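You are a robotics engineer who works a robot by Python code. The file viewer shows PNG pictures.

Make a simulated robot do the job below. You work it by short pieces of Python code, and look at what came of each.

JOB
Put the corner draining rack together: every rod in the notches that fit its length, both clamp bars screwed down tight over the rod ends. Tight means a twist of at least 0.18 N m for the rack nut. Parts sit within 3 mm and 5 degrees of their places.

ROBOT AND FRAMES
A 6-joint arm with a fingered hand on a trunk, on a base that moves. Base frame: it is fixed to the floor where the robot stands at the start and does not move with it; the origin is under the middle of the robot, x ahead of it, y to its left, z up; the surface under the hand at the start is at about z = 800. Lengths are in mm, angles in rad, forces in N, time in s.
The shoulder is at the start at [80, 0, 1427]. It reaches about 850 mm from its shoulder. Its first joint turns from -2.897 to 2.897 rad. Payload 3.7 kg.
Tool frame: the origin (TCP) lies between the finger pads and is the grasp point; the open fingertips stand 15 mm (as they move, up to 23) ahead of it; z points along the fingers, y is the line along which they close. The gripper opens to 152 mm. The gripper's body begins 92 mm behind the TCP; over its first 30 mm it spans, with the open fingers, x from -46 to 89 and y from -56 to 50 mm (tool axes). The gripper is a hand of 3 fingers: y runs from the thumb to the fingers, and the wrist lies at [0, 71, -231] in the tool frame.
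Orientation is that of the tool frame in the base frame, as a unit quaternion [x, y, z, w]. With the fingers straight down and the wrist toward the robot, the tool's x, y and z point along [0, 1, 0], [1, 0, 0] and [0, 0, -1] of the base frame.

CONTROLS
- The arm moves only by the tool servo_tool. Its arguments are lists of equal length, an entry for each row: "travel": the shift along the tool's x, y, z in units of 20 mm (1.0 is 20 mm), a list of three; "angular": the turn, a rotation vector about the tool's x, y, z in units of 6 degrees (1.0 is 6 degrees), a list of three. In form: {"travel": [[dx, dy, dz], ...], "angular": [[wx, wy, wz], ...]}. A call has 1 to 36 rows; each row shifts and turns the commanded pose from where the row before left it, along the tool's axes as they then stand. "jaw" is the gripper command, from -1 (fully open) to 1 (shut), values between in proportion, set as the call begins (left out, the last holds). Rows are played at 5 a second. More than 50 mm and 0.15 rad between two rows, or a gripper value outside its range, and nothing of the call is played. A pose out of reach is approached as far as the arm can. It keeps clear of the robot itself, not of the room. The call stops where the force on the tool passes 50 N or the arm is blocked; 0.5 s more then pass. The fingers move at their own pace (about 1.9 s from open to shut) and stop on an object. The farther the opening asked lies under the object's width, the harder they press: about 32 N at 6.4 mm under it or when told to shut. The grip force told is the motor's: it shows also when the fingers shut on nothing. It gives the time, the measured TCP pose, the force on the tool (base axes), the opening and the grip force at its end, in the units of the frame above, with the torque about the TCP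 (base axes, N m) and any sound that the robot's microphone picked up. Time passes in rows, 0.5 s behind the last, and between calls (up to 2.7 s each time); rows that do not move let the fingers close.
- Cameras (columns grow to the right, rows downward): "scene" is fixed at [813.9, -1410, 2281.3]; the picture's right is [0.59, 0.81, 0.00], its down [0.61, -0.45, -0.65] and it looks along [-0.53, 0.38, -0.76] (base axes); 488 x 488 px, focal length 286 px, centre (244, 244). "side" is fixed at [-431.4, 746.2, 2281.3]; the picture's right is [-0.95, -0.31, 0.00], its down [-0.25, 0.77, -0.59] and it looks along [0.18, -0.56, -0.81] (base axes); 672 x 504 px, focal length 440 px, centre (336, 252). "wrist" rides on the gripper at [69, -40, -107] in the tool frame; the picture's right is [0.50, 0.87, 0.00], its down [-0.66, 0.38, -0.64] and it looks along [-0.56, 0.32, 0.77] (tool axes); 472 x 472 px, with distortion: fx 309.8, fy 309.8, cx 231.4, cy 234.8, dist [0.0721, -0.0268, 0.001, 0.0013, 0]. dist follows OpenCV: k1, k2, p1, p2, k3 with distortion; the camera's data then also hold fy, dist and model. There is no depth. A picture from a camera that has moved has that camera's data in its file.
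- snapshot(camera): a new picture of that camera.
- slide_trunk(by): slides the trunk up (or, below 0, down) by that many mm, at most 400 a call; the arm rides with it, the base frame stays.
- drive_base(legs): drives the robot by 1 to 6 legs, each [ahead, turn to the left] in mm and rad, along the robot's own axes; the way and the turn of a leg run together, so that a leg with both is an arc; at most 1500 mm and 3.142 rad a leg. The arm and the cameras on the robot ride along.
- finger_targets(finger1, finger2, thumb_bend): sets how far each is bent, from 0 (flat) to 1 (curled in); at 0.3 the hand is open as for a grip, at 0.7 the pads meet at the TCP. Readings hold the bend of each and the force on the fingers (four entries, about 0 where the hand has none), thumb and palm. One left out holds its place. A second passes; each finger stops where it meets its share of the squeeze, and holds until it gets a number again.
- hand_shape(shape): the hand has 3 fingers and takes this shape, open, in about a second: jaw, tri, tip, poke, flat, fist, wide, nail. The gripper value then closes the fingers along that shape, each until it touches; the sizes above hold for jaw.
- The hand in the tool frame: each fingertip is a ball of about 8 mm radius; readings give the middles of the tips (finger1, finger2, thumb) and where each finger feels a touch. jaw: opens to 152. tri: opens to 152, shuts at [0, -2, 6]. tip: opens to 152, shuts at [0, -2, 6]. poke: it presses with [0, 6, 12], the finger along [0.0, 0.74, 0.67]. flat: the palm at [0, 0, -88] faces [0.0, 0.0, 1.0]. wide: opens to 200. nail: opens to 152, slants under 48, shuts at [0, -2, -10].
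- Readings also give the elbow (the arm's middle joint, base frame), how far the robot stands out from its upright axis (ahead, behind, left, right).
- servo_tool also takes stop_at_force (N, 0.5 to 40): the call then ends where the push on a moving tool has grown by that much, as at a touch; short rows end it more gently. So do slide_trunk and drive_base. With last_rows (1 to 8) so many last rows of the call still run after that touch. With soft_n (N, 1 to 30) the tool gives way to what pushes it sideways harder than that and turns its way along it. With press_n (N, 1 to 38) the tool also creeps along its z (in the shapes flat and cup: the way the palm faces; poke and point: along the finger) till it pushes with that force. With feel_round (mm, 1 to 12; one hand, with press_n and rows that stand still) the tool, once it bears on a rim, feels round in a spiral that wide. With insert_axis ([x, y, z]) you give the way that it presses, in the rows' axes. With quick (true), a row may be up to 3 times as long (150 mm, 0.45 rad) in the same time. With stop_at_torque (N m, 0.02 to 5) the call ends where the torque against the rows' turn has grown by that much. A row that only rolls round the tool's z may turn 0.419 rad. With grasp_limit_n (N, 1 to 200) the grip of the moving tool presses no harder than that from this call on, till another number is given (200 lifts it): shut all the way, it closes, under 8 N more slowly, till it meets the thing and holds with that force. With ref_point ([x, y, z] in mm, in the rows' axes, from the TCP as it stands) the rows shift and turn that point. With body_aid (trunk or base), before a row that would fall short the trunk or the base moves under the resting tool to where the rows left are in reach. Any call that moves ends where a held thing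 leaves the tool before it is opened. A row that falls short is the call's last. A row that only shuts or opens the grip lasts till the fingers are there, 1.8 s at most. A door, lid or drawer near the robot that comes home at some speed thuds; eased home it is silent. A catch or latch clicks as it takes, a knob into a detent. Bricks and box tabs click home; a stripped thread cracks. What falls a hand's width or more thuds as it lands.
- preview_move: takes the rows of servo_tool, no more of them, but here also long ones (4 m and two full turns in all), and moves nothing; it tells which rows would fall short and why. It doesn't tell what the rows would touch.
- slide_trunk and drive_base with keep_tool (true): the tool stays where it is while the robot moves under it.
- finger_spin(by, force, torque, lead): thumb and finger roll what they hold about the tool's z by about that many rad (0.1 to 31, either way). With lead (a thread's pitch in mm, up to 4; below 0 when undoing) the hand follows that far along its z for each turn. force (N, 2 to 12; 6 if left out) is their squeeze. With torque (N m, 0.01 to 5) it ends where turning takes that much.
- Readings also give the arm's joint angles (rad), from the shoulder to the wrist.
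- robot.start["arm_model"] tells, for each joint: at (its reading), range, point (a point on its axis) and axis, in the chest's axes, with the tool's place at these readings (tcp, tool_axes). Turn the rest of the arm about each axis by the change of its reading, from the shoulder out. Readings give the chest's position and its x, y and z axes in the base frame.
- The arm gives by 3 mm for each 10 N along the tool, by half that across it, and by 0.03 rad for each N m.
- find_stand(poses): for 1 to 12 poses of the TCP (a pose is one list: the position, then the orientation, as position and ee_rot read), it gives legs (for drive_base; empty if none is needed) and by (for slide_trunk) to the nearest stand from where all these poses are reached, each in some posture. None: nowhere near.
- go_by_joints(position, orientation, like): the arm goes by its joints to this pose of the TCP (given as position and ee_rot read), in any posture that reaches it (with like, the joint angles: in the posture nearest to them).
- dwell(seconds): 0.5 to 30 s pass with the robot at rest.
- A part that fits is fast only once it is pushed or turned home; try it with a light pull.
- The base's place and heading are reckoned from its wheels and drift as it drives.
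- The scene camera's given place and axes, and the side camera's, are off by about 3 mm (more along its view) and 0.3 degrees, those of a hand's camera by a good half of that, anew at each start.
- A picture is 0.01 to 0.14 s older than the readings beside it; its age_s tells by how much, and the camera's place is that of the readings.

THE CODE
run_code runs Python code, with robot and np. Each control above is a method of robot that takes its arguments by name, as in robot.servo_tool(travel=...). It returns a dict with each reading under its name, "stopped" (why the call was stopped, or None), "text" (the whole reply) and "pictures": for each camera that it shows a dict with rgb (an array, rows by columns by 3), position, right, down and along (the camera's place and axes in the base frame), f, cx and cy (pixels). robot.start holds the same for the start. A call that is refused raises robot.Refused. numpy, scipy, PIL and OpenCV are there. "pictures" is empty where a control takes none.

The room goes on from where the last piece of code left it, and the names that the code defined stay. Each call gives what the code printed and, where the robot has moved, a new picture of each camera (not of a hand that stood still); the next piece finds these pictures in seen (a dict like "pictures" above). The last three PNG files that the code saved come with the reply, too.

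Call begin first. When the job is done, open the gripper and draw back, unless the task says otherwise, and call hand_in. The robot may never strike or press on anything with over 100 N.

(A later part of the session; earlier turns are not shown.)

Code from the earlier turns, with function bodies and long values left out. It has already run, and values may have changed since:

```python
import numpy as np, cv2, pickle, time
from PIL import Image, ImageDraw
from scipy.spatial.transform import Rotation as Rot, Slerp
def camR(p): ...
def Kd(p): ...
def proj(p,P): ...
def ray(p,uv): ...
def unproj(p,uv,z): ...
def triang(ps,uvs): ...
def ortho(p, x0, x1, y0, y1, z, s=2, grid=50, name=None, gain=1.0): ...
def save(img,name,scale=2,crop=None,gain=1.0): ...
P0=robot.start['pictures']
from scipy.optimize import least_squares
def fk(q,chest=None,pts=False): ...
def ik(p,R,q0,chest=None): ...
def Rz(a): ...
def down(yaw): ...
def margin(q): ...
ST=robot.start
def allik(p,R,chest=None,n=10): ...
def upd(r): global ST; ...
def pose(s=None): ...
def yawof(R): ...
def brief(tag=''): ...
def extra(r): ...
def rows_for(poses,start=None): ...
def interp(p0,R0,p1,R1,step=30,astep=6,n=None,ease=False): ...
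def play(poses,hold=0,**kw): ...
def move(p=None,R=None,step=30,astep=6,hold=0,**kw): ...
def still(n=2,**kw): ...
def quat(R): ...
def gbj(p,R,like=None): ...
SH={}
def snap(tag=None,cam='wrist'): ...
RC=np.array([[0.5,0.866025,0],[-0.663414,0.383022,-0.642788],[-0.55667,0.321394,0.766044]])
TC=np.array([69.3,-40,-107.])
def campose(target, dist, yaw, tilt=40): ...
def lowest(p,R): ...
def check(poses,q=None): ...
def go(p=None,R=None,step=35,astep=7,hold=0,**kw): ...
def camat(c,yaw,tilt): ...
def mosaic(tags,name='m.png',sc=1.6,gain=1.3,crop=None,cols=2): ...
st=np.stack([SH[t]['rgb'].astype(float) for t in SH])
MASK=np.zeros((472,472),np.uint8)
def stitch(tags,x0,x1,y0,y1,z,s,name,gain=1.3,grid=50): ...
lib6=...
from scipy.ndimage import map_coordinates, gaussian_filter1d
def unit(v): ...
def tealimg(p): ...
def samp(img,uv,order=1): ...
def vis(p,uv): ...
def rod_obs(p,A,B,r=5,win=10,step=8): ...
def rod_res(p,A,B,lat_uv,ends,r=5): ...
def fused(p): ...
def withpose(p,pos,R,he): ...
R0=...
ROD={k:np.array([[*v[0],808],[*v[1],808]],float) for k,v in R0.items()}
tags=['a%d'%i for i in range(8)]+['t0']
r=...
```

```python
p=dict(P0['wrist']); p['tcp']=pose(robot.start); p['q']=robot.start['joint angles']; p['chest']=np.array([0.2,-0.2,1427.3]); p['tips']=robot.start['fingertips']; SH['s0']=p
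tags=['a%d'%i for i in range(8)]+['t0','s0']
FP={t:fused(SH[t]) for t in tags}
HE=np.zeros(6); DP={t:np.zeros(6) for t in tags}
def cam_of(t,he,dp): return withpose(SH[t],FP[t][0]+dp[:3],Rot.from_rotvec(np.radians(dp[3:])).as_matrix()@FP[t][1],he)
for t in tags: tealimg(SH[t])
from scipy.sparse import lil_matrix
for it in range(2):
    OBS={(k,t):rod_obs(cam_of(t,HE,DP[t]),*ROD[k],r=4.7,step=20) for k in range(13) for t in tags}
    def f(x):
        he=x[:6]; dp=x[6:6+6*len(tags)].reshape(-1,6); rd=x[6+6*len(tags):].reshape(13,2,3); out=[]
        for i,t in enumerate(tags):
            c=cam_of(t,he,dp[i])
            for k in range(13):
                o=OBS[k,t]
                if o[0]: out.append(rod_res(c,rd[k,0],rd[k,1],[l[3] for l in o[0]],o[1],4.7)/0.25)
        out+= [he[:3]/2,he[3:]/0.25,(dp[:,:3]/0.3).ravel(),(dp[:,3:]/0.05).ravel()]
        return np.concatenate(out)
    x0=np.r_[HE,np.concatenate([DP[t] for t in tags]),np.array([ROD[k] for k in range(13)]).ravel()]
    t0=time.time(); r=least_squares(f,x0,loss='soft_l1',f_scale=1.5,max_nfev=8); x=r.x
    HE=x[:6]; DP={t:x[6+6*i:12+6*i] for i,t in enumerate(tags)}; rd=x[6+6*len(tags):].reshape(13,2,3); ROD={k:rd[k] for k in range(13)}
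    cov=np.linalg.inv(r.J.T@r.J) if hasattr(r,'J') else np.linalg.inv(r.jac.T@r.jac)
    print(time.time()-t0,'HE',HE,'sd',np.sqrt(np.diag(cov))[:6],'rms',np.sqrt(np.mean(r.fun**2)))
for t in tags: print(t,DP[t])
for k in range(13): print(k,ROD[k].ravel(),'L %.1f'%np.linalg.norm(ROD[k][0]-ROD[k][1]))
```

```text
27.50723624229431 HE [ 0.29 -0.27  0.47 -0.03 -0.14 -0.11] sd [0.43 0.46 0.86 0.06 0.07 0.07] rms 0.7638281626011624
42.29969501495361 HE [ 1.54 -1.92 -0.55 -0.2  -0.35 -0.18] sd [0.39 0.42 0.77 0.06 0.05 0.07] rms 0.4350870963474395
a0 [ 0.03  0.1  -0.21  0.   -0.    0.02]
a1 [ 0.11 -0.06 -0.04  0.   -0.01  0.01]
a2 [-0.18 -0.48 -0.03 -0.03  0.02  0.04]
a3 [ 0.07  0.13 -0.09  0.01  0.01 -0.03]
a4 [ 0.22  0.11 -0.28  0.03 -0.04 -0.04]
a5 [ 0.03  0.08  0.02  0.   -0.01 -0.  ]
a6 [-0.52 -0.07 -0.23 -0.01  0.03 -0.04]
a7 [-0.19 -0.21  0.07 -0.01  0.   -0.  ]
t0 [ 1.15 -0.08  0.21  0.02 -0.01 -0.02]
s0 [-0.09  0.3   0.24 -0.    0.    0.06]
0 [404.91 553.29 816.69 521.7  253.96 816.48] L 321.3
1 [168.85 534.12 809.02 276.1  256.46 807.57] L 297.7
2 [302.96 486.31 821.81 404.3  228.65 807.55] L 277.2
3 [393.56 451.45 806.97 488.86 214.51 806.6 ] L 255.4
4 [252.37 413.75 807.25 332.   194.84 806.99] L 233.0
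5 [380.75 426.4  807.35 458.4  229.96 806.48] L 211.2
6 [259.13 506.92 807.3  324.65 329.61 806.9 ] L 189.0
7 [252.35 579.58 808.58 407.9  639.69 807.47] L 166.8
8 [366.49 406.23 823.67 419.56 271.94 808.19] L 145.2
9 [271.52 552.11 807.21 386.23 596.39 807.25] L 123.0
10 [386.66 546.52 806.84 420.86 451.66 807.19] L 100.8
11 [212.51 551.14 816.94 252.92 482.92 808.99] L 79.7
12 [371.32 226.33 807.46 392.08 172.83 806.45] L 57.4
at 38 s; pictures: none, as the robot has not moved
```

```python
def nray(uv):
    K,d=Kd(P0['wrist']); uv=np.asarray(uv,float).reshape(-1,1,2)
    n=cv2.undistortPointsIter(uv,K,d,None,None,(cv2.TERM_CRITERIA_COUNT,30,1e-9)).reshape(-1,2)
    return unit(np.c_[n,np.ones(len(n))])
def camarr(he,dp,tags):
    Rh=Rot.from_rotvec(np.radians(he[3:6])).as_matrix()@RC.T
    Rt=Rot.from_rotvec(np.radians(dp[:,3:])).as_matrix()@np.array([FP[t][1] for t in tags])
    C=np.array([FP[t][0] for t in tags])+dp[:,:3]+Rt@(TC+he[:3])
    return C,Rt@Rh   # cam->world
def gn(f,x,n=6,c=2.0):
    for it in range(n):
        r0=f(x); J=np.stack([(f(x+np.eye(len(x))[i]*1e-4)-r0)/1e-4 for i in range(len(x))],1)
        w=1/np.sqrt(1+(r0/c)**2); H=(J*w[:,None]).T@J
        x=x-np.linalg.solve(H+1e-9*np.eye(len(x)),(J*w[:,None]).T@r0)
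    return x,np.linalg.inv(H),f(x)
def packrods(OBS,tags):
    L=[];E=[]
    for (k,t),(lat,ends) in OBS.items():
        for l in lat: L.append([k,tags.index(t),*nray(l[3])[0]])
        for e,uv in ends.items(): E.append([k,tags.index(t),e,*nray(uv)[0]])
    return np.array(L),np.array(E)
def rodres_vec(C,Rw,rd,L,E,r=4.7):
    k=L[:,0].astype(int); t=L[:,1].astype(int); d=unit(rd[:,1]-rd[:,0])
    n=unit(np.cross(d[k],rd[k,0]-C[t])); v=np.einsum('nij,nj->ni',Rw[t],L[:,2:]); a=(v*n).sum(1)*310*.6
    k=E[:,0].astype(int); t=E[:,1].astype(int); e=E[:,2].astype(int)
    n=unit(np.cross(d[k],rd[k,0]-C[t])); m=np.cross(n,d[k]); m*=np.sign((m*(C[t]-rd[k,0])).sum(1))[:,None]
    w=unit(rd[k,e]+r*m-C[t]); tdir=np.cross(n,w); v=np.einsum('nij,nj->ni',Rw[t],E[:,3:]); b=(v*tdir).sum(1)*310
    return a,b
for it in range(2):
    OBS={(k,t):rod_obs(cam_of(t,HE,DP[t]),*ROD[k],r=4.7,step=20) for k in range(13) for t in tags}
    L,E=packrods(OBS,tags)
    def f(x):
        he=x[:6]; dp=x[6:6+6*len(tags)].reshape(-1,6); rd=x[6+6*len(tags):].reshape(13,2,3)
        a,b=rodres_vec(*camarr(he,dp,tags),rd,L,E)
        return np.concatenate([a/.15,b/.25,he[:3]/2,he[3:]/0.25,(dp[:,:3]/0.3).ravel(),(dp[:,3:]/0.05).ravel()])
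    x0=np.r_[HE,np.concatenate([DP[t] for t in tags]),np.array([ROD[k] for k in range(13)]).ravel()]
    x,cov,res=gn(f,x0)
    HE=x[:6]; DP={t:x[6+6*i:12+6*i] for i,t in enumerate(tags)}; rd=x[6+6*len(tags):].reshape(13,2,3); ROD={k:rd[k] for k in range(13)}
    print('HE',HE,'sd',np.sqrt(np.diag(cov))[:6],'rms',np.sqrt(np.mean(res**2)))
for t in tags: print(t,DP[t])
for k in range(13): print(k,ROD[k].ravel(),'L %.1f'%np.linalg.norm(ROD[k][0]-ROD[k][1]))
```

```text
HE [ 1.92 -2.39 -2.25 -0.2  -0.37 -0.24] sd [0.32 0.33 0.52 0.05 0.04 0.06] rms 0.5645656426227289
HE [ 1.93 -2.4  -2.25 -0.2  -0.37 -0.24] sd [0.32 0.34 0.52 0.05 0.04 0.06] rms 0.5648919168780531
a0 [-0.01 -0.01 -0.12 -0.01  0.    0.01]
a1 [-0.   -0.07 -0.01  0.01  0.01  0.  ]
a2 [-0.33 -0.36 -0.1  -0.04  0.04  0.04]
a3 [ 0.08  0.19 -0.06  0.01  0.01 -0.03]
a4 [ 0.25 -0.02 -0.2   0.04 -0.05 -0.06]
a5 [ 0.2  -0.06  0.2  -0.01 -0.03 -0.01]
a6 [-0.3  -0.14 -0.19 -0.02  0.02 -0.03]
a7 [-0.06 -0.05  0.06  0.01 -0.01  0.02]
t0 [ 0.26  0.34  0.31  0.03 -0.01 -0.01]
s0 [-0.11  0.18  0.12 -0.02  0.    0.08]
0 [404.39 553.58 818.55 521.3  254.58 818.6 ] L 321.0
1 [168.59 534.08 811.06 275.99 256.9  809.9 ] L 297.3
2 [302.58 486.53 823.78 404.07 229.19 809.69] L 277.0
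3 [393.18 451.75 808.76 488.53 215.15 808.72] L 255.1
4 [252.07 413.95 809.07 331.92 195.42 809.52] L 232.7
5 [380.39 426.69 809.27 458.1  230.55 808.63] L 211.0
6 [258.77 507.07 809.34 324.4  329.95 808.9 ] L 188.9
7 [251.94 579.57 810.84 407.18 639.89 809.4 ] L 166.6
8 [366.16 406.52 825.59 419.29 272.4  810.11] L 145.1
9 [271.09 552.15 809.45 385.62 596.68 809.01] L 122.9
10 [386.12 546.81 808.8  420.48 452.   808.87] L 100.8
11 [212.25 551.08 819.28 252.55 483.13 810.95] L 79.4
12 [371.16 226.72 809.38 391.89 173.4  808.54] L 57.2
at 38 s; pictures: none, as the robot has not moved
```

```python
def snap(tag=None):
    r=robot.snapshot(camera='wrist'); p=dict(r['pictures']['wrist'])
    p['tcp']=pose(); p['tips']=ST['fingertips']; p['q']=ST['joint angles']
    ch=np.array(ST['chest position']); p['chest']=CHEST if np.abs(ch-CHEST).max()<2 else ch
    p['raw']={k:p[k] for k in ('position','right','down','along')}
    p['pose']=fused(p); p=withpose(p,*p['pose'],HE)
    if tag: SH[tag]=p
    return p
CHEST=np.array([0.2,-0.2,1298.6])
for t in list(SH):
    p=SH[t]
    if 'raw' not in p:
        p['raw']={k:p[k] for k in ('position','right','down','along')}; p['pose']=fused(p)
        SH[t]=cam_of(t,HE,DP[t]) if t in DP else withpose(p,*p['pose'],HE)
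go([520,-80,900],down(201),hold=1); brief()
for sh in ('nail','tip'):
    r=upd(robot.hand_shape(shape=sh)); extra(r)
    for j in (0.4,0.6,0.7,0.8,0.87):
        r=upd(robot.servo_tool(travel=[[0,0,0]]*2,angular=[[0,0,0]]*2,jaw=j)); print(sh,j,r['finger_gap'],r['fingertips'],r['bend'])
        if j in (0.7,0.87): snap('h_%s_%d'%(sh,j*100))
mosaic(['h_nail_70','h_nail_87','h_tip_70','h_tip_87'])
```

```text
>> joints allow a turn about the tool's z of: [0.349, -0.873]
 t40 p [519.7 -80.4 898.6] yaw 201.1 tilt 0.5 F [-0.2, -1.1, -0.5] T [0.0, -0.02, -0.01] gap 151.6 gf 0.0 q [ 0.28  0.39  0.    1.84  0.4  -1.65  2.65] stop None
nail 0.4 47.4 [[27.3, 15.7, -10.0], [-26.9, 15.1, -9.1], [-1.2, -30.4, -9.1]] [0.63, 0.63, 0.5]
nail 0.6 28.3 [[20.3, 11.0, -10.7], [-19.1, 10.8, -10.8], [0.4, -23.1, -10.5]] [0.69, 0.69, 0.54]
nail 0.7 21.6 [[17.5, 10.6, -9.8], [-16.5, 9.9, -10.0], [-0.6, -18.6, -10.0]] [0.7, 0.7, 0.56]
nail 0.8 12.2 [[7.4, 5.4, -13.8], [-7.7, 4.9, -13.9], [0.7, -11.2, -13.2]] [0.76, 0.76, 0.95]
nail 0.87 8.7 [[10.9, 6.3, -9.7], [-11.1, 6.2, -9.5], [-0.1, -12.8, -9.9]] [0.73, 0.73, 0.6]
tip 0.4 42.2 [[18.4, 10.3, 3.4], [-18.1, 9.5, 2.6], [-0.6, -26.6, 3.6]] [0.65, 0.65, 0.58]
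tip 0.6 29.5 [[19.4, 11.0, 6.3], [-19.2, 11.1, 6.3], [-0.3, -22.8, 5.9]] [0.63, 0.63, 0.62]
tip 0.7 22.2 [[14.8, 8.6, 5.1], [-14.9, 8.7, 4.7], [0.7, -18.6, 5.8]] [0.66, 0.66, 0.64]
tip 0.8 13.6 [[13.0, 6.7, 5.6], [-12.2, 7.4, 6.3], [-0.1, -14.6, 6.2]] [0.67, 0.67, 0.66]
tip 0.87 9.5 [[9.3, 6.4, 6.2], [-9.5, 6.1, 5.7], [0.2, -11.9, 5.1]] [0.69, 0.68, 0.67]
at 55 s; pictures: scene, wrist, side, m.png
```

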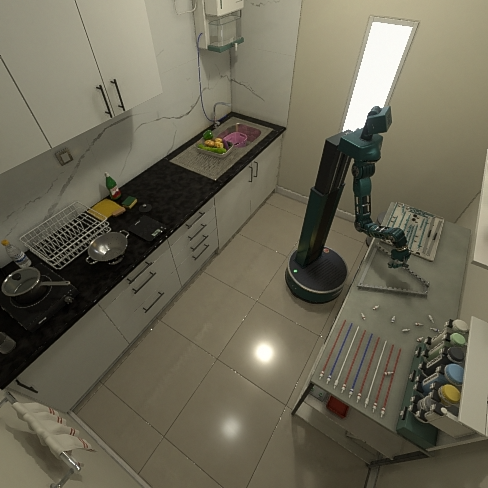

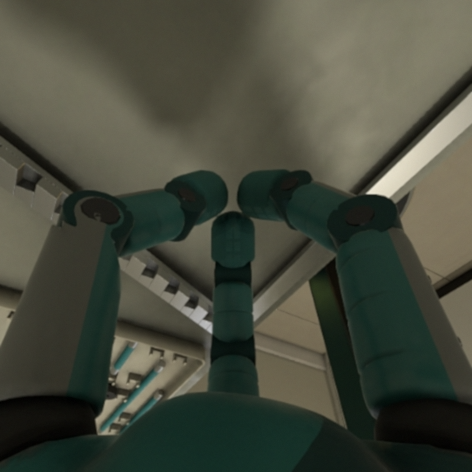

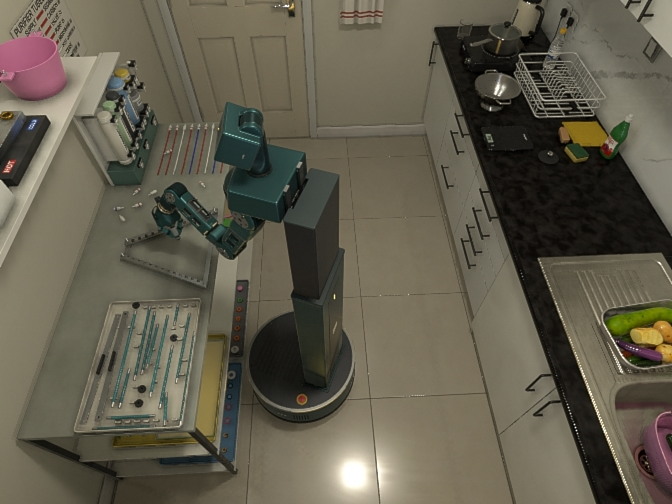

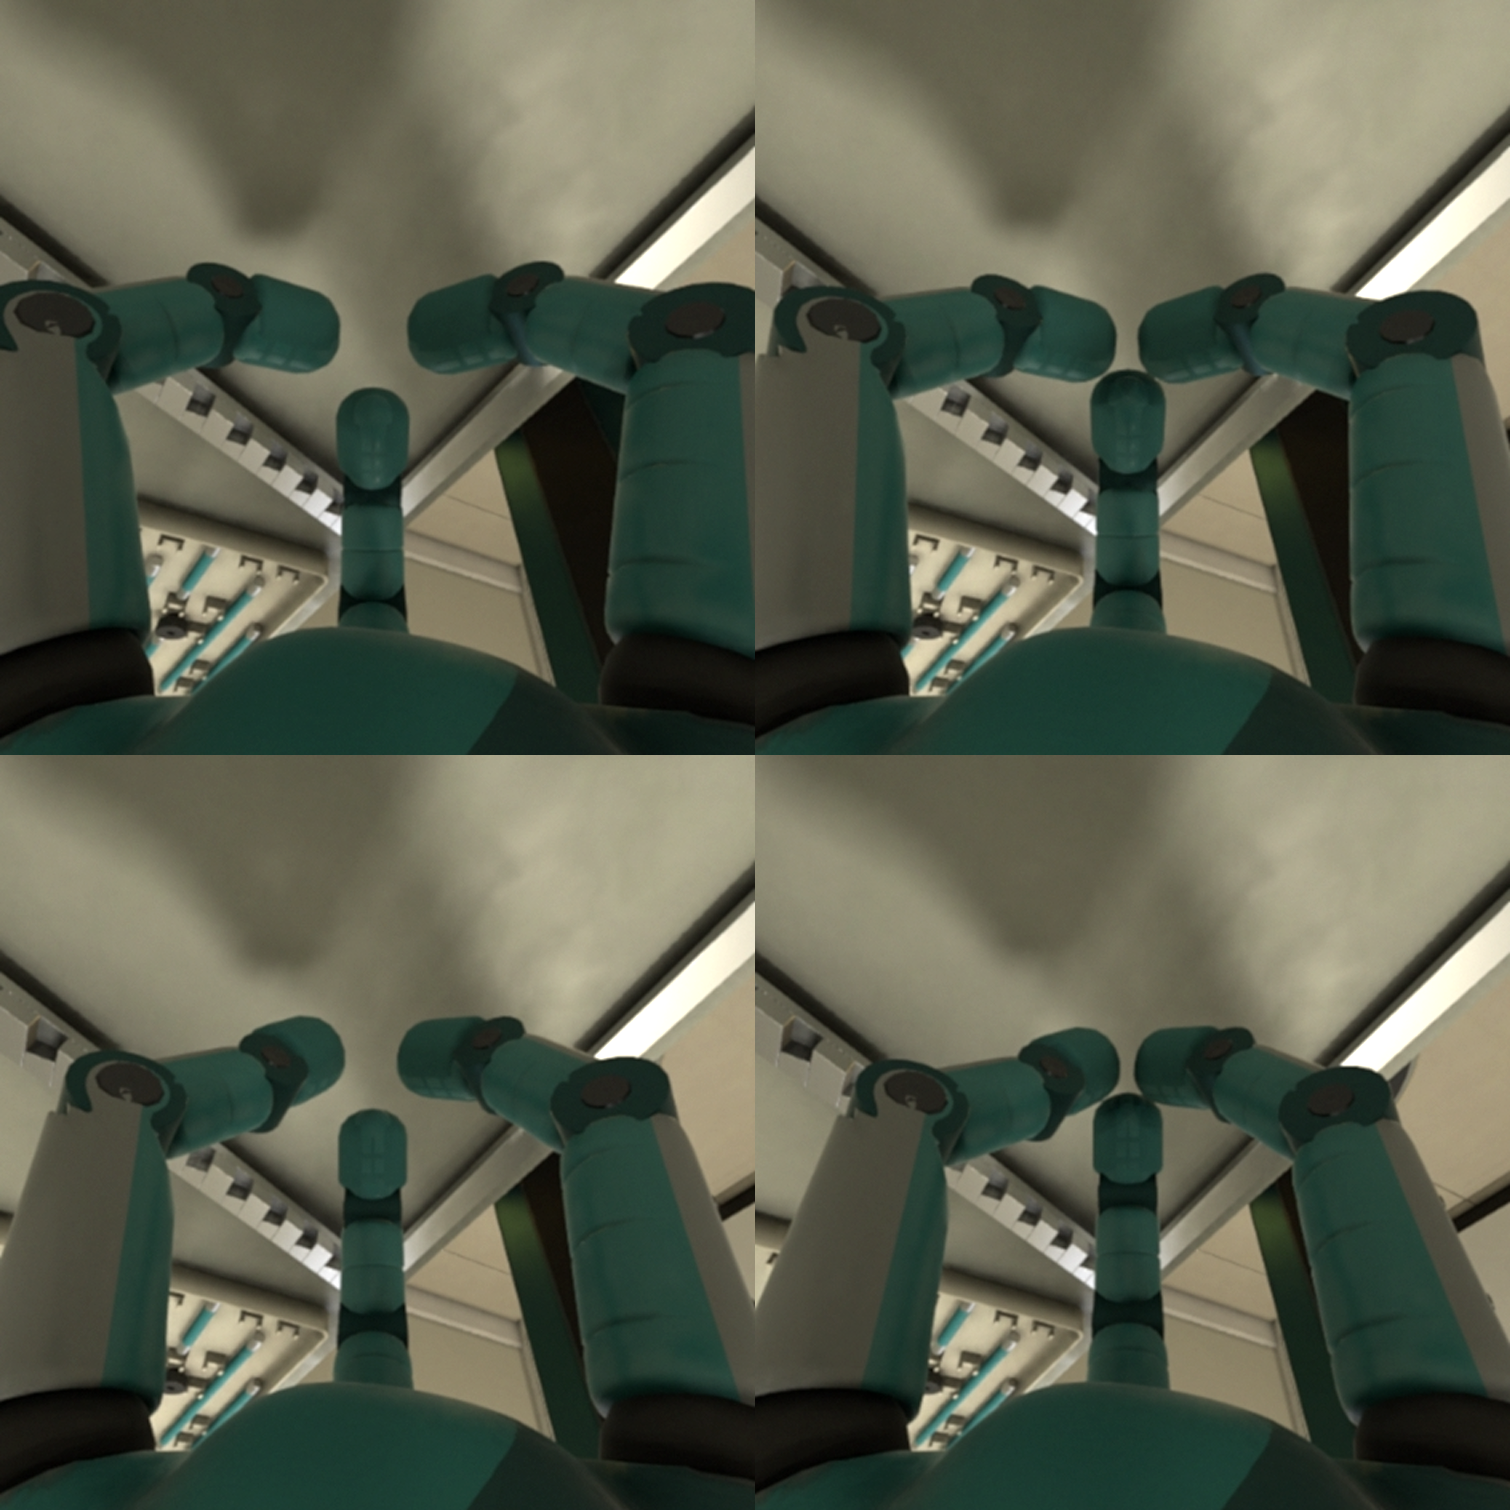

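```python
r=upd(robot.hand_shape(shape='nail')); still(6,jaw=0.7)
MN=np.zeros((472,472),np.uint8)
cv2.fillPoly(MN,[np.array([(0,168),(60,178),(115,158),(140,160),(205,178),(218,205),(210,238),(255,238),(250,205),(262,180),(320,158),(350,158),(400,172),(472,170),(472,472),(398,472),(378,380),(385,255),(330,240),(262,245),(260,390),(205,390),(205,245),(140,238),(78,255),(95,400),(100,472),(0,472)])],255)
MN[388:]=255
for i,(c,yaw,tl) in enumerate([((510,-265,1000),201,22),((590,-190,1000),201,22),((660,-120,1000),211,22),((725,-40,1000),211,22),((700,40,1000),211,22),((600,45,1000),221,22),((490,45,1000),241,22),((400,45,1005),251,26)]):
    pp,R=camat(c,yaw,tl); print(pp)
    go(pp,R,hold=3); brief(); snap('g%d'%i)['mask']=MN
mosaic(['g%d'%i for i in range(8)],gain=1.1,crop=(0,0,472,260))
```

```text
>> mean force: [-0.06, 0.05, -0.08] | joints allow a turn about the tool's z of: [0.349, -0.873]
[ 483.5  -243.53  870.82]
  >> mean force: [-0.03, -0.38, -0.11] | joints allow a turn about the tool's z of: [0.698, -1.047]
 t62 p [ 484.3 -245.2  871.6] yaw 202.7 tilt 22.0 F [0.7, 0.2, 0.2] T [0.0, 0.05, -0.01] gap 20.9 gf 0.0 q [ 0.67  0.21  0.    1.88  0.6  -1.35  2.08] stop None
[ 563.5  -168.53  870.82]
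  >> mean force: [0.37, 0.29, 0.44] | joints allow a turn about the tool's z of: [0.524, -1.396]
 t63 p [ 563.  -167.7  871. ] yaw 202.7 tilt 22.0 F [0.1, 0.1, 0.4] T [0.02, 0.01, -0.01] gap 20.9 gf 0.0 q [ 0.38  0.29  0.    1.76  0.39 -1.19  2.3 ] stop None
[ 630.17 -103.46  870.82]
  >> mean force: [0.49, 0.4, 0.11] | joints allow a turn about the tool's z of: [0.524, -1.745]
 t64 p [ 630.  -102.5  869. ] yaw 212.8 tilt 22.2 F [0.1, -0.1, 1.1] T [-0.03, 0.01, 0.0] gap 20.9 gf 0.0 q [ 0.23  0.42  0.    1.54  0.43 -1.12  2.23] stop None
[695.17 -23.46 870.82]
  >> mean force: [0.41, -0.01, -0.45] | joints allow a turn about the tool's z of: [0.349, -1.571]
 t66 p [696.  -23.3 871. ] yaw 213.1 tilt 21.8 F [0.5, -1.0, 0.0] T [0.0, 0.01, 0.02] gap 20.9 gf 0.0 q [ 0.04  0.6   0.    1.24  0.3  -0.95  2.37] stop None
[670.17  56.54 870.82]
  >> mean force: [-0.07, -0.02, 0.07] | joints allow a turn about the tool's z of: [0.175, -2.094]
 t67 p [671.   57.2 870.8] yaw 212.7 tilt 22.3 F [-0.1, 0.5, 0.8] T [-0.01, 0.01, -0.01] gap 20.9 gf 0.1 q [-0.14  0.52  0.    1.37  0.11 -0.96  2.59] stop None
[567.75  56.11 870.82]
  >> mean force: [-0.81, -0.01, 0.06] | joints allow a turn about the tool's z of: [0.349, -1.396]
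 t68 p [567.6  54.7 870.7] yaw 222.6 tilt 21.8 F [0.4, 0.5, -0.4] T [0.01, 0.01, 0.02] gap 20.9 gf 0.2 q [-0.1   0.23  0.    1.86  0.29 -1.18  2.42] stop None
[455.9   44.41 870.82]
  >> mean force: [-0.45, -0.15, -0.06] | joints allow a turn about the tool's z of: [0.698, -0.698]
 t70 p [454.5  46.5 871. ] yaw 243.2 tilt 22.1 F [0.0, 1.1, 1.5] T [0.02, -0.01, 0.0] gap 20.9 gf 0.1 q [ 0.07 -0.04  0.    2.2   0.65 -1.46  2.05] stop None
[375.45  40.24 873.75]
  >> mean force: [-0.54, -0.2, -0.19] | joints allow a turn about the tool's z of: [0.349, -0.524]
 t71 p [376.   40.1 875.5] yaw 253.2 tilt 25.9 F [0.2, 0.0, 0.0] T [-0.03, 0.0, 0.0] gap 20.9 gf 0.1 q [ 0.25 -0.28  0.    2.39  0.87 -1.57  1.77] stop None
at 71 s; pictures: scene, wrist, side, m.png
```

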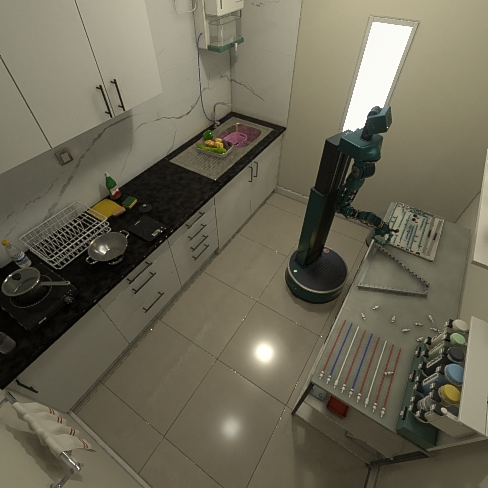

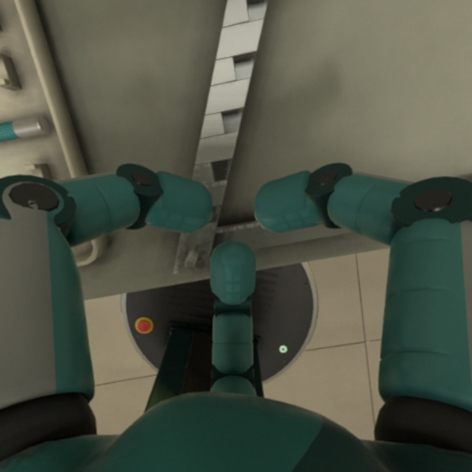

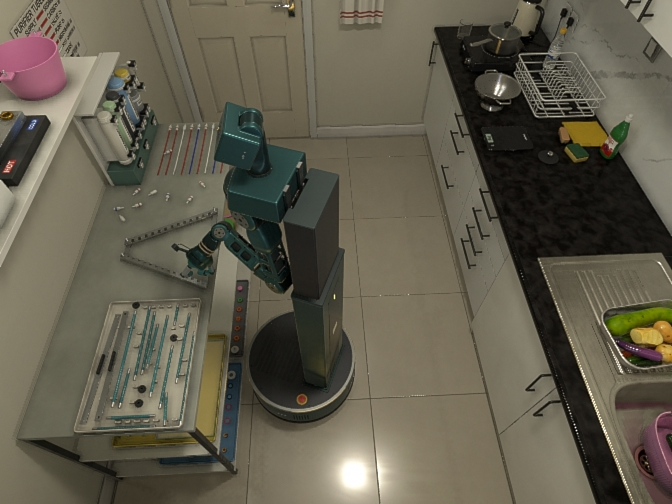

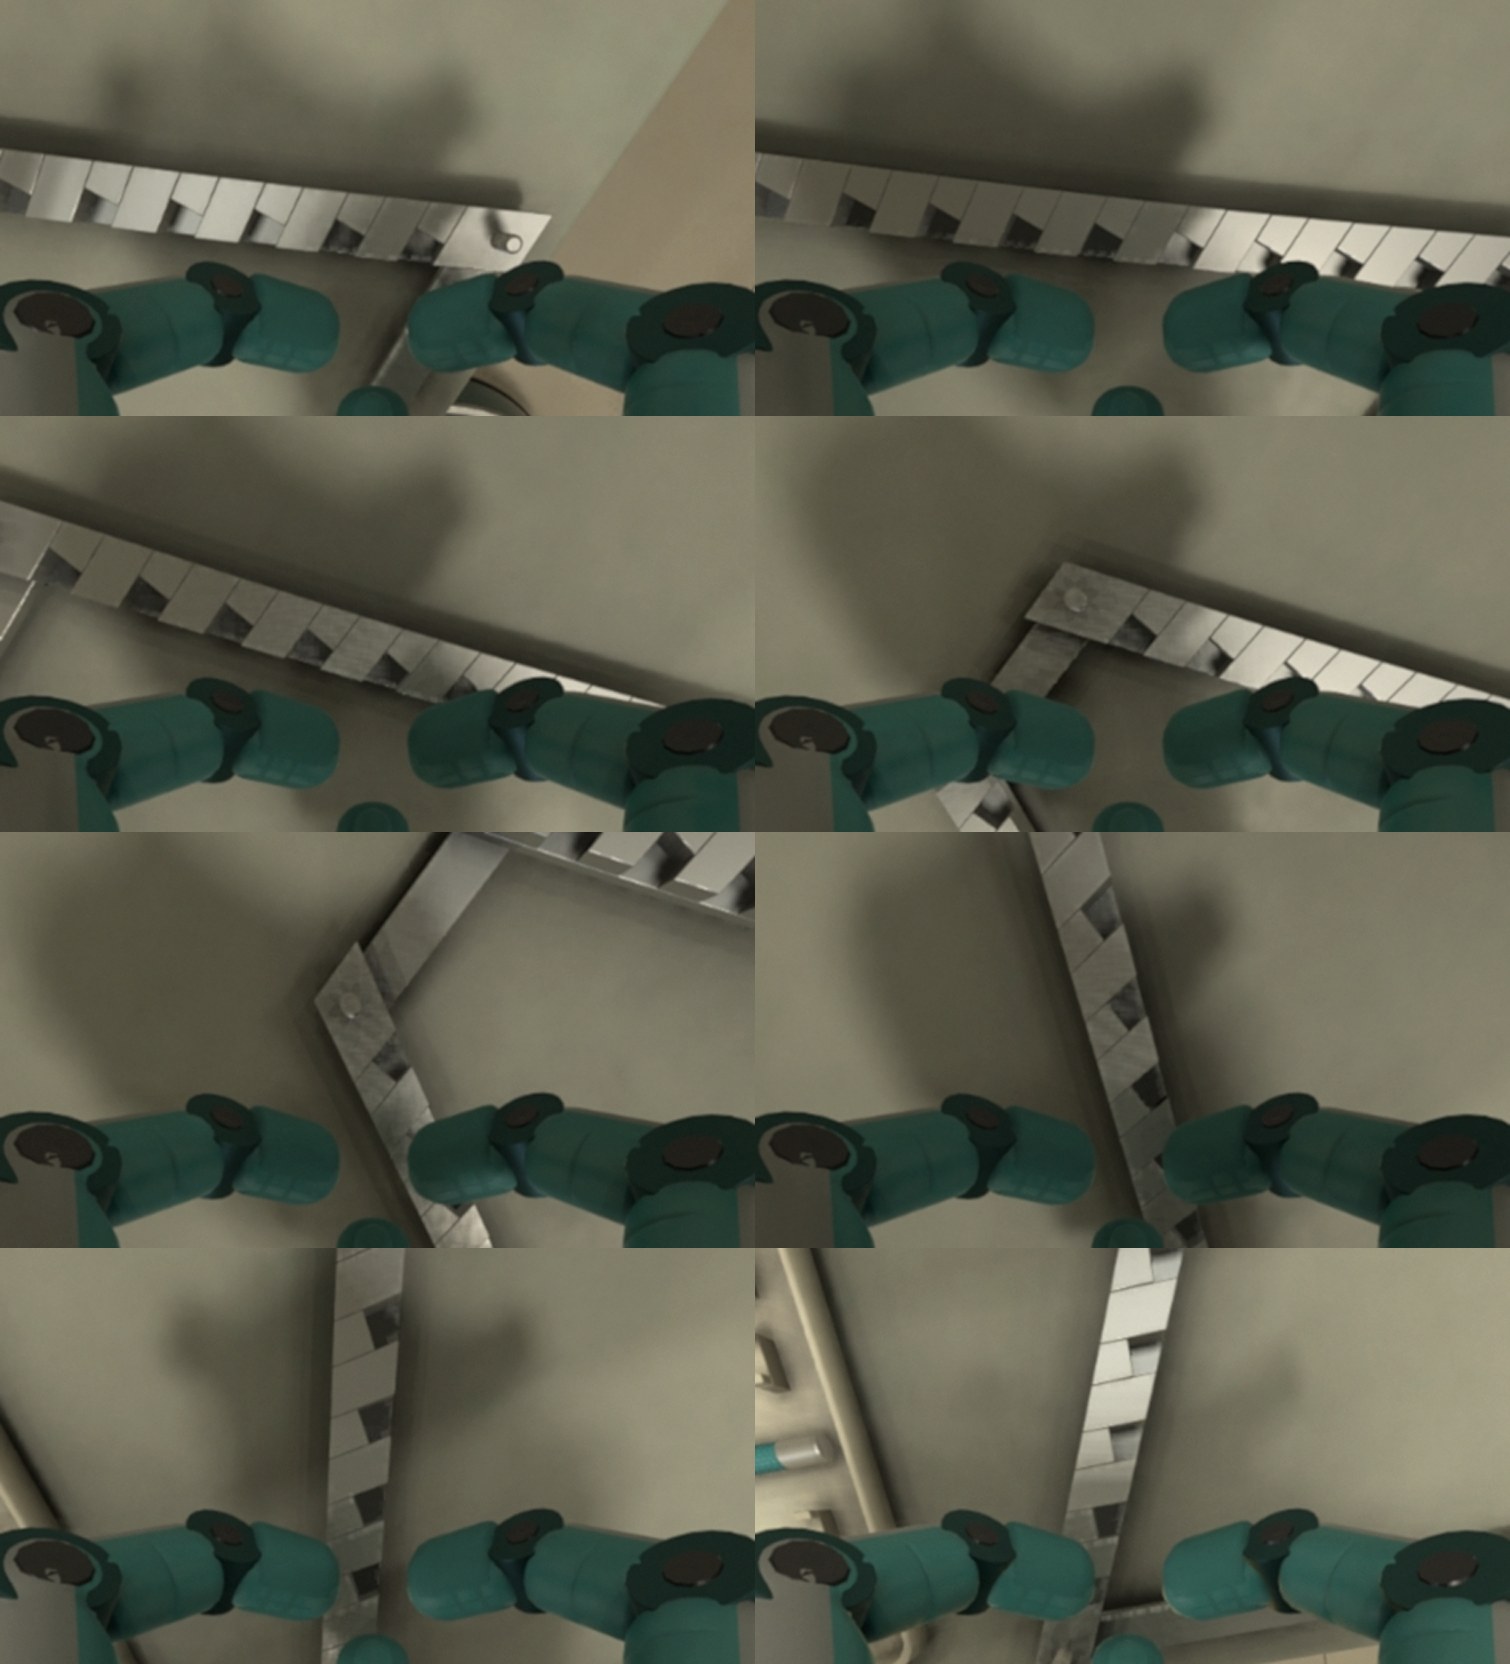

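```python
FM=np.array([429.7,-111.,21.2,825.5,25.0,177.,11.0,11.0]) # x,y,theta,ztop,pitch,H0,dH,w
def fpt(u,v,z=None,fm=None):
    fm=FM if fm is None else fm; c,s=np.cos(np.radians(fm[2])),np.sin(np.radians(fm[2]))
    u,v=np.broadcast_arrays(np.asarray(u,float),np.asarray(v,float))
    return np.stack([fm[0]+c*u-s*v,fm[1]+s*u+c*v,np.full(u.shape,fm[3]) if z is None else np.broadcast_to(z,u.shape)],-1)
def finv(P,fm=None):
    fm=FM if fm is None else fm; c,s=np.cos(np.radians(fm[2])),np.sin(np.radians(fm[2]))
    P=np.asarray(P,float); x=P[...,0]-fm[0]; y=P[...,1]-fm[1]
    return np.stack([c*x+s*y,-s*x+c*y,P[...,2]],-1)
def fview(p,u0,u1,v0,v1,z=None,s=6,gain=1.2,draw=True):
    us=u0+(np.arange(int((u1-u0)*s))+.5)/s; vs=v1-(np.arange(int((v1-v0)*s))+.5)/s
    U,V=np.meshgrid(us,vs); uv=np.nan_to_num(proj(p,fpt(U,V,z)),nan=-10).astype(np.float32)
    im=np.clip(cv2.remap(p['rgb'],uv[...,0],uv[...,1],cv2.INTER_CUBIC)*gain,0,255).astype(np.uint8)
    if draw:
        for k in range(13):
            for sg in (1,-1):
                for du in (-1,1):
                    cv2.circle(im,(int(((k*FM[4]+du*FM[7]/2-u0)*s-.5)*16),int(((v1-sg*(FM[5]-k*FM[6]))*s-.5)*16)),24,(255,0,0),-1,cv2.LINE_AA,4)
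    return im
def gray(p):
    if 'gray' not in p: p['gray']=p['rgb'].astype(float).mean(-1)
    return p['gray']
def subpk(y,xs):
    i=np.argmax(y)
    if i==0 or i==len(y)-1: return None,0
    return xs[i]+(xs[1]-xs[0])*0.5*(y[i-1]-y[i+1])/(y[i-1]-2*y[i]+y[i+1]),y[i]
def frame_obs(p,win=2.0,ks=range(13),ends=True):
    G=gray(p); out=[]; xs=np.arange(-win-2,win+2.01,.1)
    for k in ks:
        for sg in (1,-1):
            H=FM[5]-k*FM[6]; c=fpt(k*FM[4],sg*H); dv=c-p['position']
            if np.linalg.norm(dv)>330 or -dv[2]/np.linalg.norm(dv)<0.55: continue
            for du in (-1,1):
                u=k*FM[4]+du*FM[7]/2; vv=sg*(H+np.arange(2.5,7.6,.5)-du*2)
                uv=proj(p,fpt(u+xs[None,:],vv[:,None]))
                if not vis(p,uv).all(): continue
                g=samp(G,uv,3).mean(0); y=gaussian_filter1d(g,5,order=2)[20:-20]*100
                x,a=subpk(y,xs[20:-20])
                if x is not None and a/g.mean()>0.06: out.append((0,k,sg,du,proj(p,fpt(u+x,vv.mean())),a/g.mean()))
            if not ends: continue
            uv=proj(p,fpt(k*FM[4]+np.arange(-3,3.1,.5)[:,None],sg*(H+xs[None,:])))
            if not vis(p,uv).all(): continue
            g=samp(G,uv,3).mean(0); y=gaussian_filter1d(g,3,order=1)[20:-20]*10
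            x,a=subpk(y,xs[20:-20])
            if x is not None and a/g.mean()>0.1: out.append((1,k,sg,0,proj(p,fpt(k*FM[4],sg*(H+x))),a/g.mean()))
    return out
for t in SH: SH[t].pop('gray',None)
ftags=['f%d'%i for i in range(6)]+['g%d'%i for i in range(8)]
for t in ftags: FP[t]=SH[t]['pose']; DP[t]=np.zeros(6); gray(SH[t])
def frameres_vec(C,Rw,fm,O):
    t=O[:,0].astype(int); v=np.einsum('nij,nj->ni',Rw[t],O[:,5:8]); X=C[t]+v*((fm[3]-C[t,2])/v[:,2])[:,None]
    w=finv(X,fm)
    return np.where(O[:,1]==0,w[:,0]-(O[:,2]*fm[4]+O[:,4]*fm[7]/2),O[:,3]*w[:,1]-(fm[5]-O[:,2]*fm[6]))
for it,win in enumerate((3,2.5,1.5,1.5)):
    O=np.array([[i,*o[:4],*nray(o[4])[0]] for i,t in enumerate(ftags) for o in frame_obs(cam_of(t,HE,DP[t]),win)])
    def f(x):
        dp=x[8:].reshape(-1,6)
        return np.concatenate([frameres_vec(*camarr(HE,dp,ftags),x[:8],O)/np.where(O[:,1]==0,.15,.25),(dp[:,:3]/0.3).ravel(),(dp[:,3:]/0.05).ravel()])
    x,cov,res=gn(f,np.r_[FM,np.concatenate([DP[t] for t in ftags])],4); FM=x[:8]
    for i,t in enumerate(ftags): DP[t]=x[8+6*i:14+6*i]
    print(len(O),O[:,1].sum(),FM,np.sqrt(np.diag(cov))[:8],np.sqrt(np.mean(res[:len(O)]**2)))
for t in ftags: print(t,DP[t])
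ims=[fview(cam_of(t,HE,DP[t]),*b,s=5) for t,b in (('g0',(-35,115,-200,-115)),('g3',(190,340,-100,-15)),('g4',(190,340,15,100)),('g7',(-35,115,115,200)),('g1',(70,220,-150,-65)),('g6',(70,220,65,150)))]
Image.fromarray(np.vstack([np.hstack(ims[i:i+2]) for i in (0,2,4)])).save('m.png')
```

```text
259 83.0 [ 428.1  -111.06   21.32  827.22   25.04  178.32   11.01   11.21] [0.14 0.11 0.02 0.17 0.02 0.13 0.01 0.03] 0.9122489128639061
276 94.0 [ 428.28 -110.82   21.27  827.3    25.02  178.4    11.01   11.4 ] [0.14 0.11 0.02 0.17 0.02 0.13 0.01 0.02] 0.6121132825855048
280 96.0 [ 428.29 -110.83   21.27  827.3    25.02  178.38   11.01   11.4 ] [0.14 0.11 0.02 0.17 0.02 0.13 0.01 0.02] 0.613250275600397
280 96.0 [ 428.29 -110.84   21.27  827.3    25.02  178.38   11.01   11.4 ] [0.14 0.11 0.02 0.17 0.02 0.13 0.01 0.02] 0.6135713325023858
f0 [-0.28 -0.23  0.36 -0.03 -0.    0.06]
f1 [-0.16 -0.    0.53  0.   -0.01 -0.  ]
f2 [-0.34  0.02  0.04  0.04 -0.03 -0.  ]
f3 [ 0.01  0.01 -0.11  0.01  0.    0.04]
f4 [ 0.29 -0.    0.15 -0.   -0.17  0.01]
f5 [ 0.36 -0.14  0.12 -0.01 -0.02 -0.01]
g0 [-0.43  0.37  0.06  0.01 -0.    0.01]
g1 [-0.08  0.14 -0.6   0.03 -0.01  0.02]
g2 [ 0.26 -0.4   0.03  0.   -0.02 -0.  ]
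g3 [ 0.57  0.25 -0.11  0.   -0.01 -0.01]
g4 [-0.21 -0.2  -0.16 -0.   -0.02 -0.01]
g5 [-0.35  0.7  -0.57  0.01 -0.02 -0.01]
g6 [-0.05 -0.3  -0.04 -0.01  0.   -0.01]
g7 [ 0.68 -0.01  0.16  0.   -0.02 -0.01]
at 71 s; pictures: m.png
```

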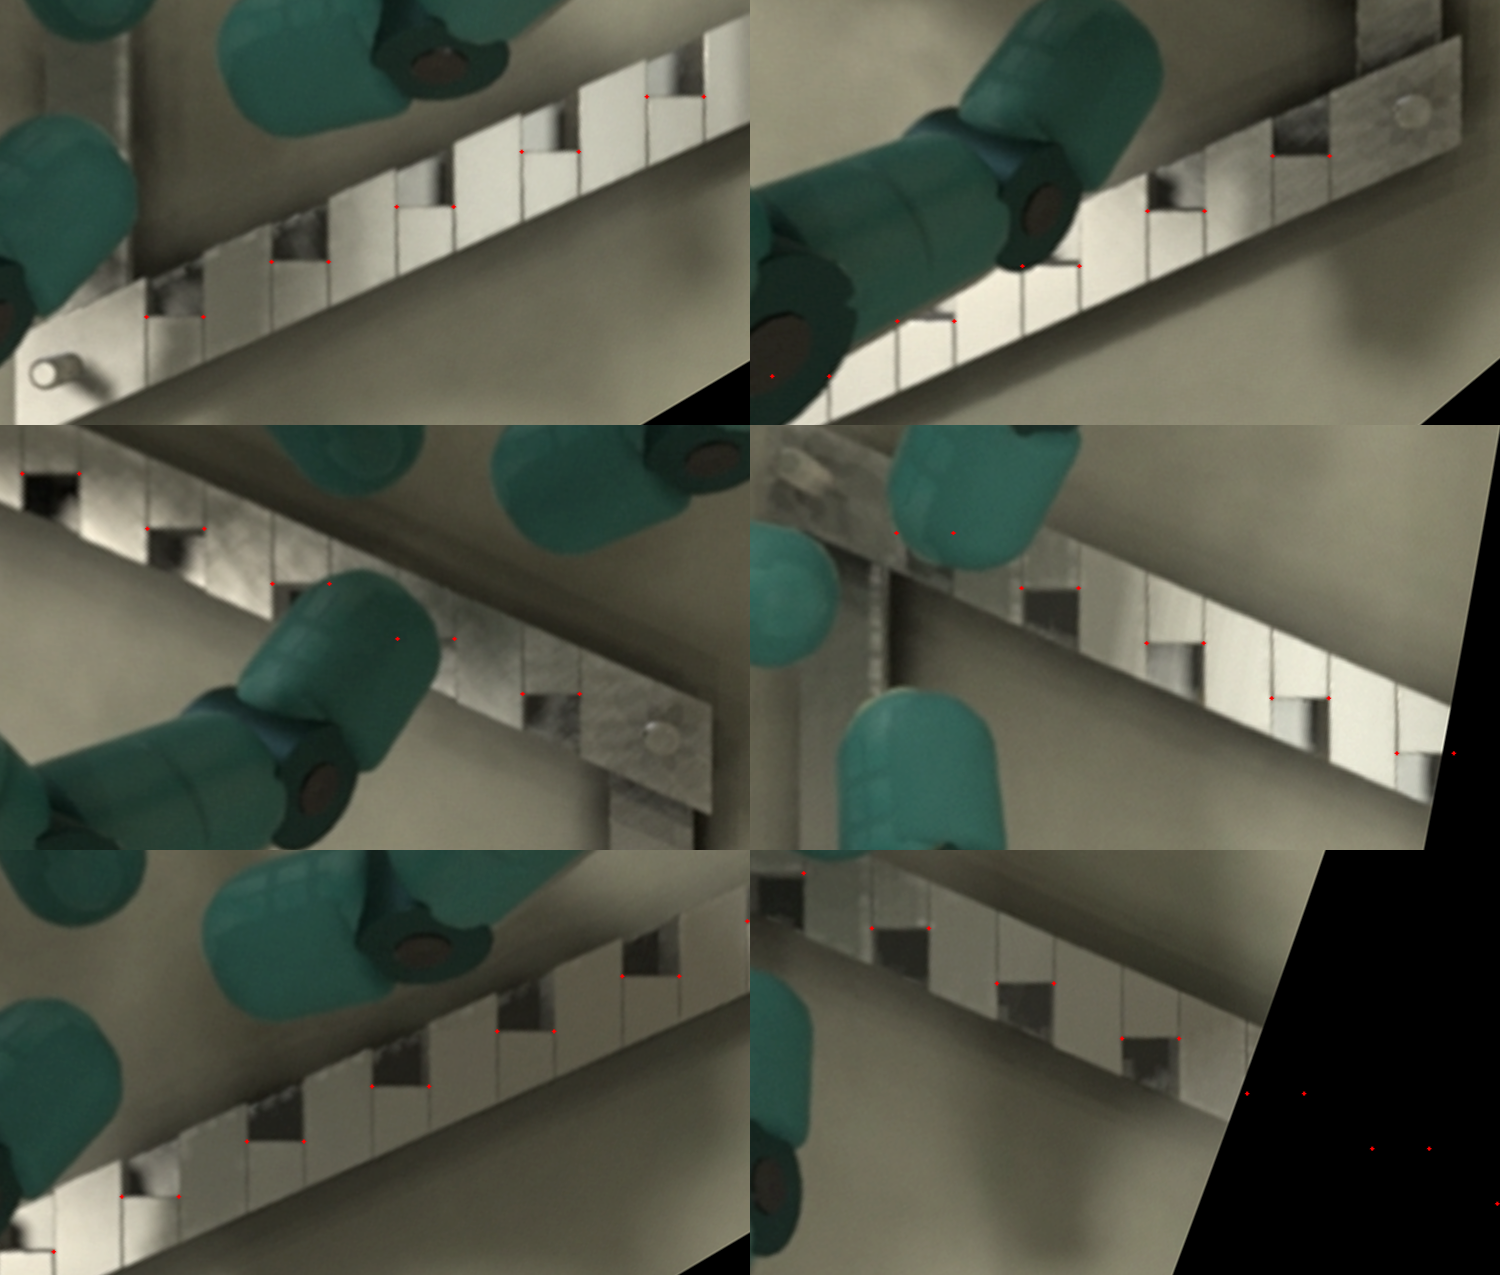

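```python
for t in ftags: SH[t]=cam_of(t,HE,DP[t])
def rview(p,A,B,s0,s1,w=12,s=8,gain=1.3,dz=0):
    d=unit(B-A); n=unit(np.cross([0,0,1.],d))
    ss=s0+(np.arange(int((s1-s0)*s))+.5)/s; ws=w-(np.arange(int(2*w*s))+.5)/s
    uv=np.nan_to_num(proj(p,A+d*ss[None,:,None]+n*ws[:,None,None]+[0,0,dz]),nan=-10).astype(np.float32)
    im=np.clip(cv2.remap(p['rgb'],uv[...,0],uv[...,1],cv2.INTER_CUBIC)*gain,0,255).astype(np.uint8)
    for x in np.arange(np.ceil(s0/5)*5,s1,5):
        u=int((x-s0)*s); cv2.line(im,(u,0),(u,8 if x%10 else 14),(255,0,0),1)
        if x%10==0: cv2.putText(im,'%d'%x,(u+2,24),0,0.35,(255,255,0))
    return im
ims=[]
for k,t in ((12,'a3'),(10,'a4'),(8,'a4'),(11,'a6'),(9,'a6')):
    A,B=ROD[k]; ims.append(rview(SH[t],A,B,-25,160))
Image.fromarray(np.vstack(ims)).save('m.png')
ims=[rview(SH[t],*ROD[1],-30,330,40,4) for t in ('a5','a0')]+[rview(SH[t],*ROD[7],-80,280,40,4) for t in ('a6','a7')]
Image.fromarray(np.vstack(ims)).save('m2.png')
```

```text
at 71 s; pictures: m.png, m2.png
```

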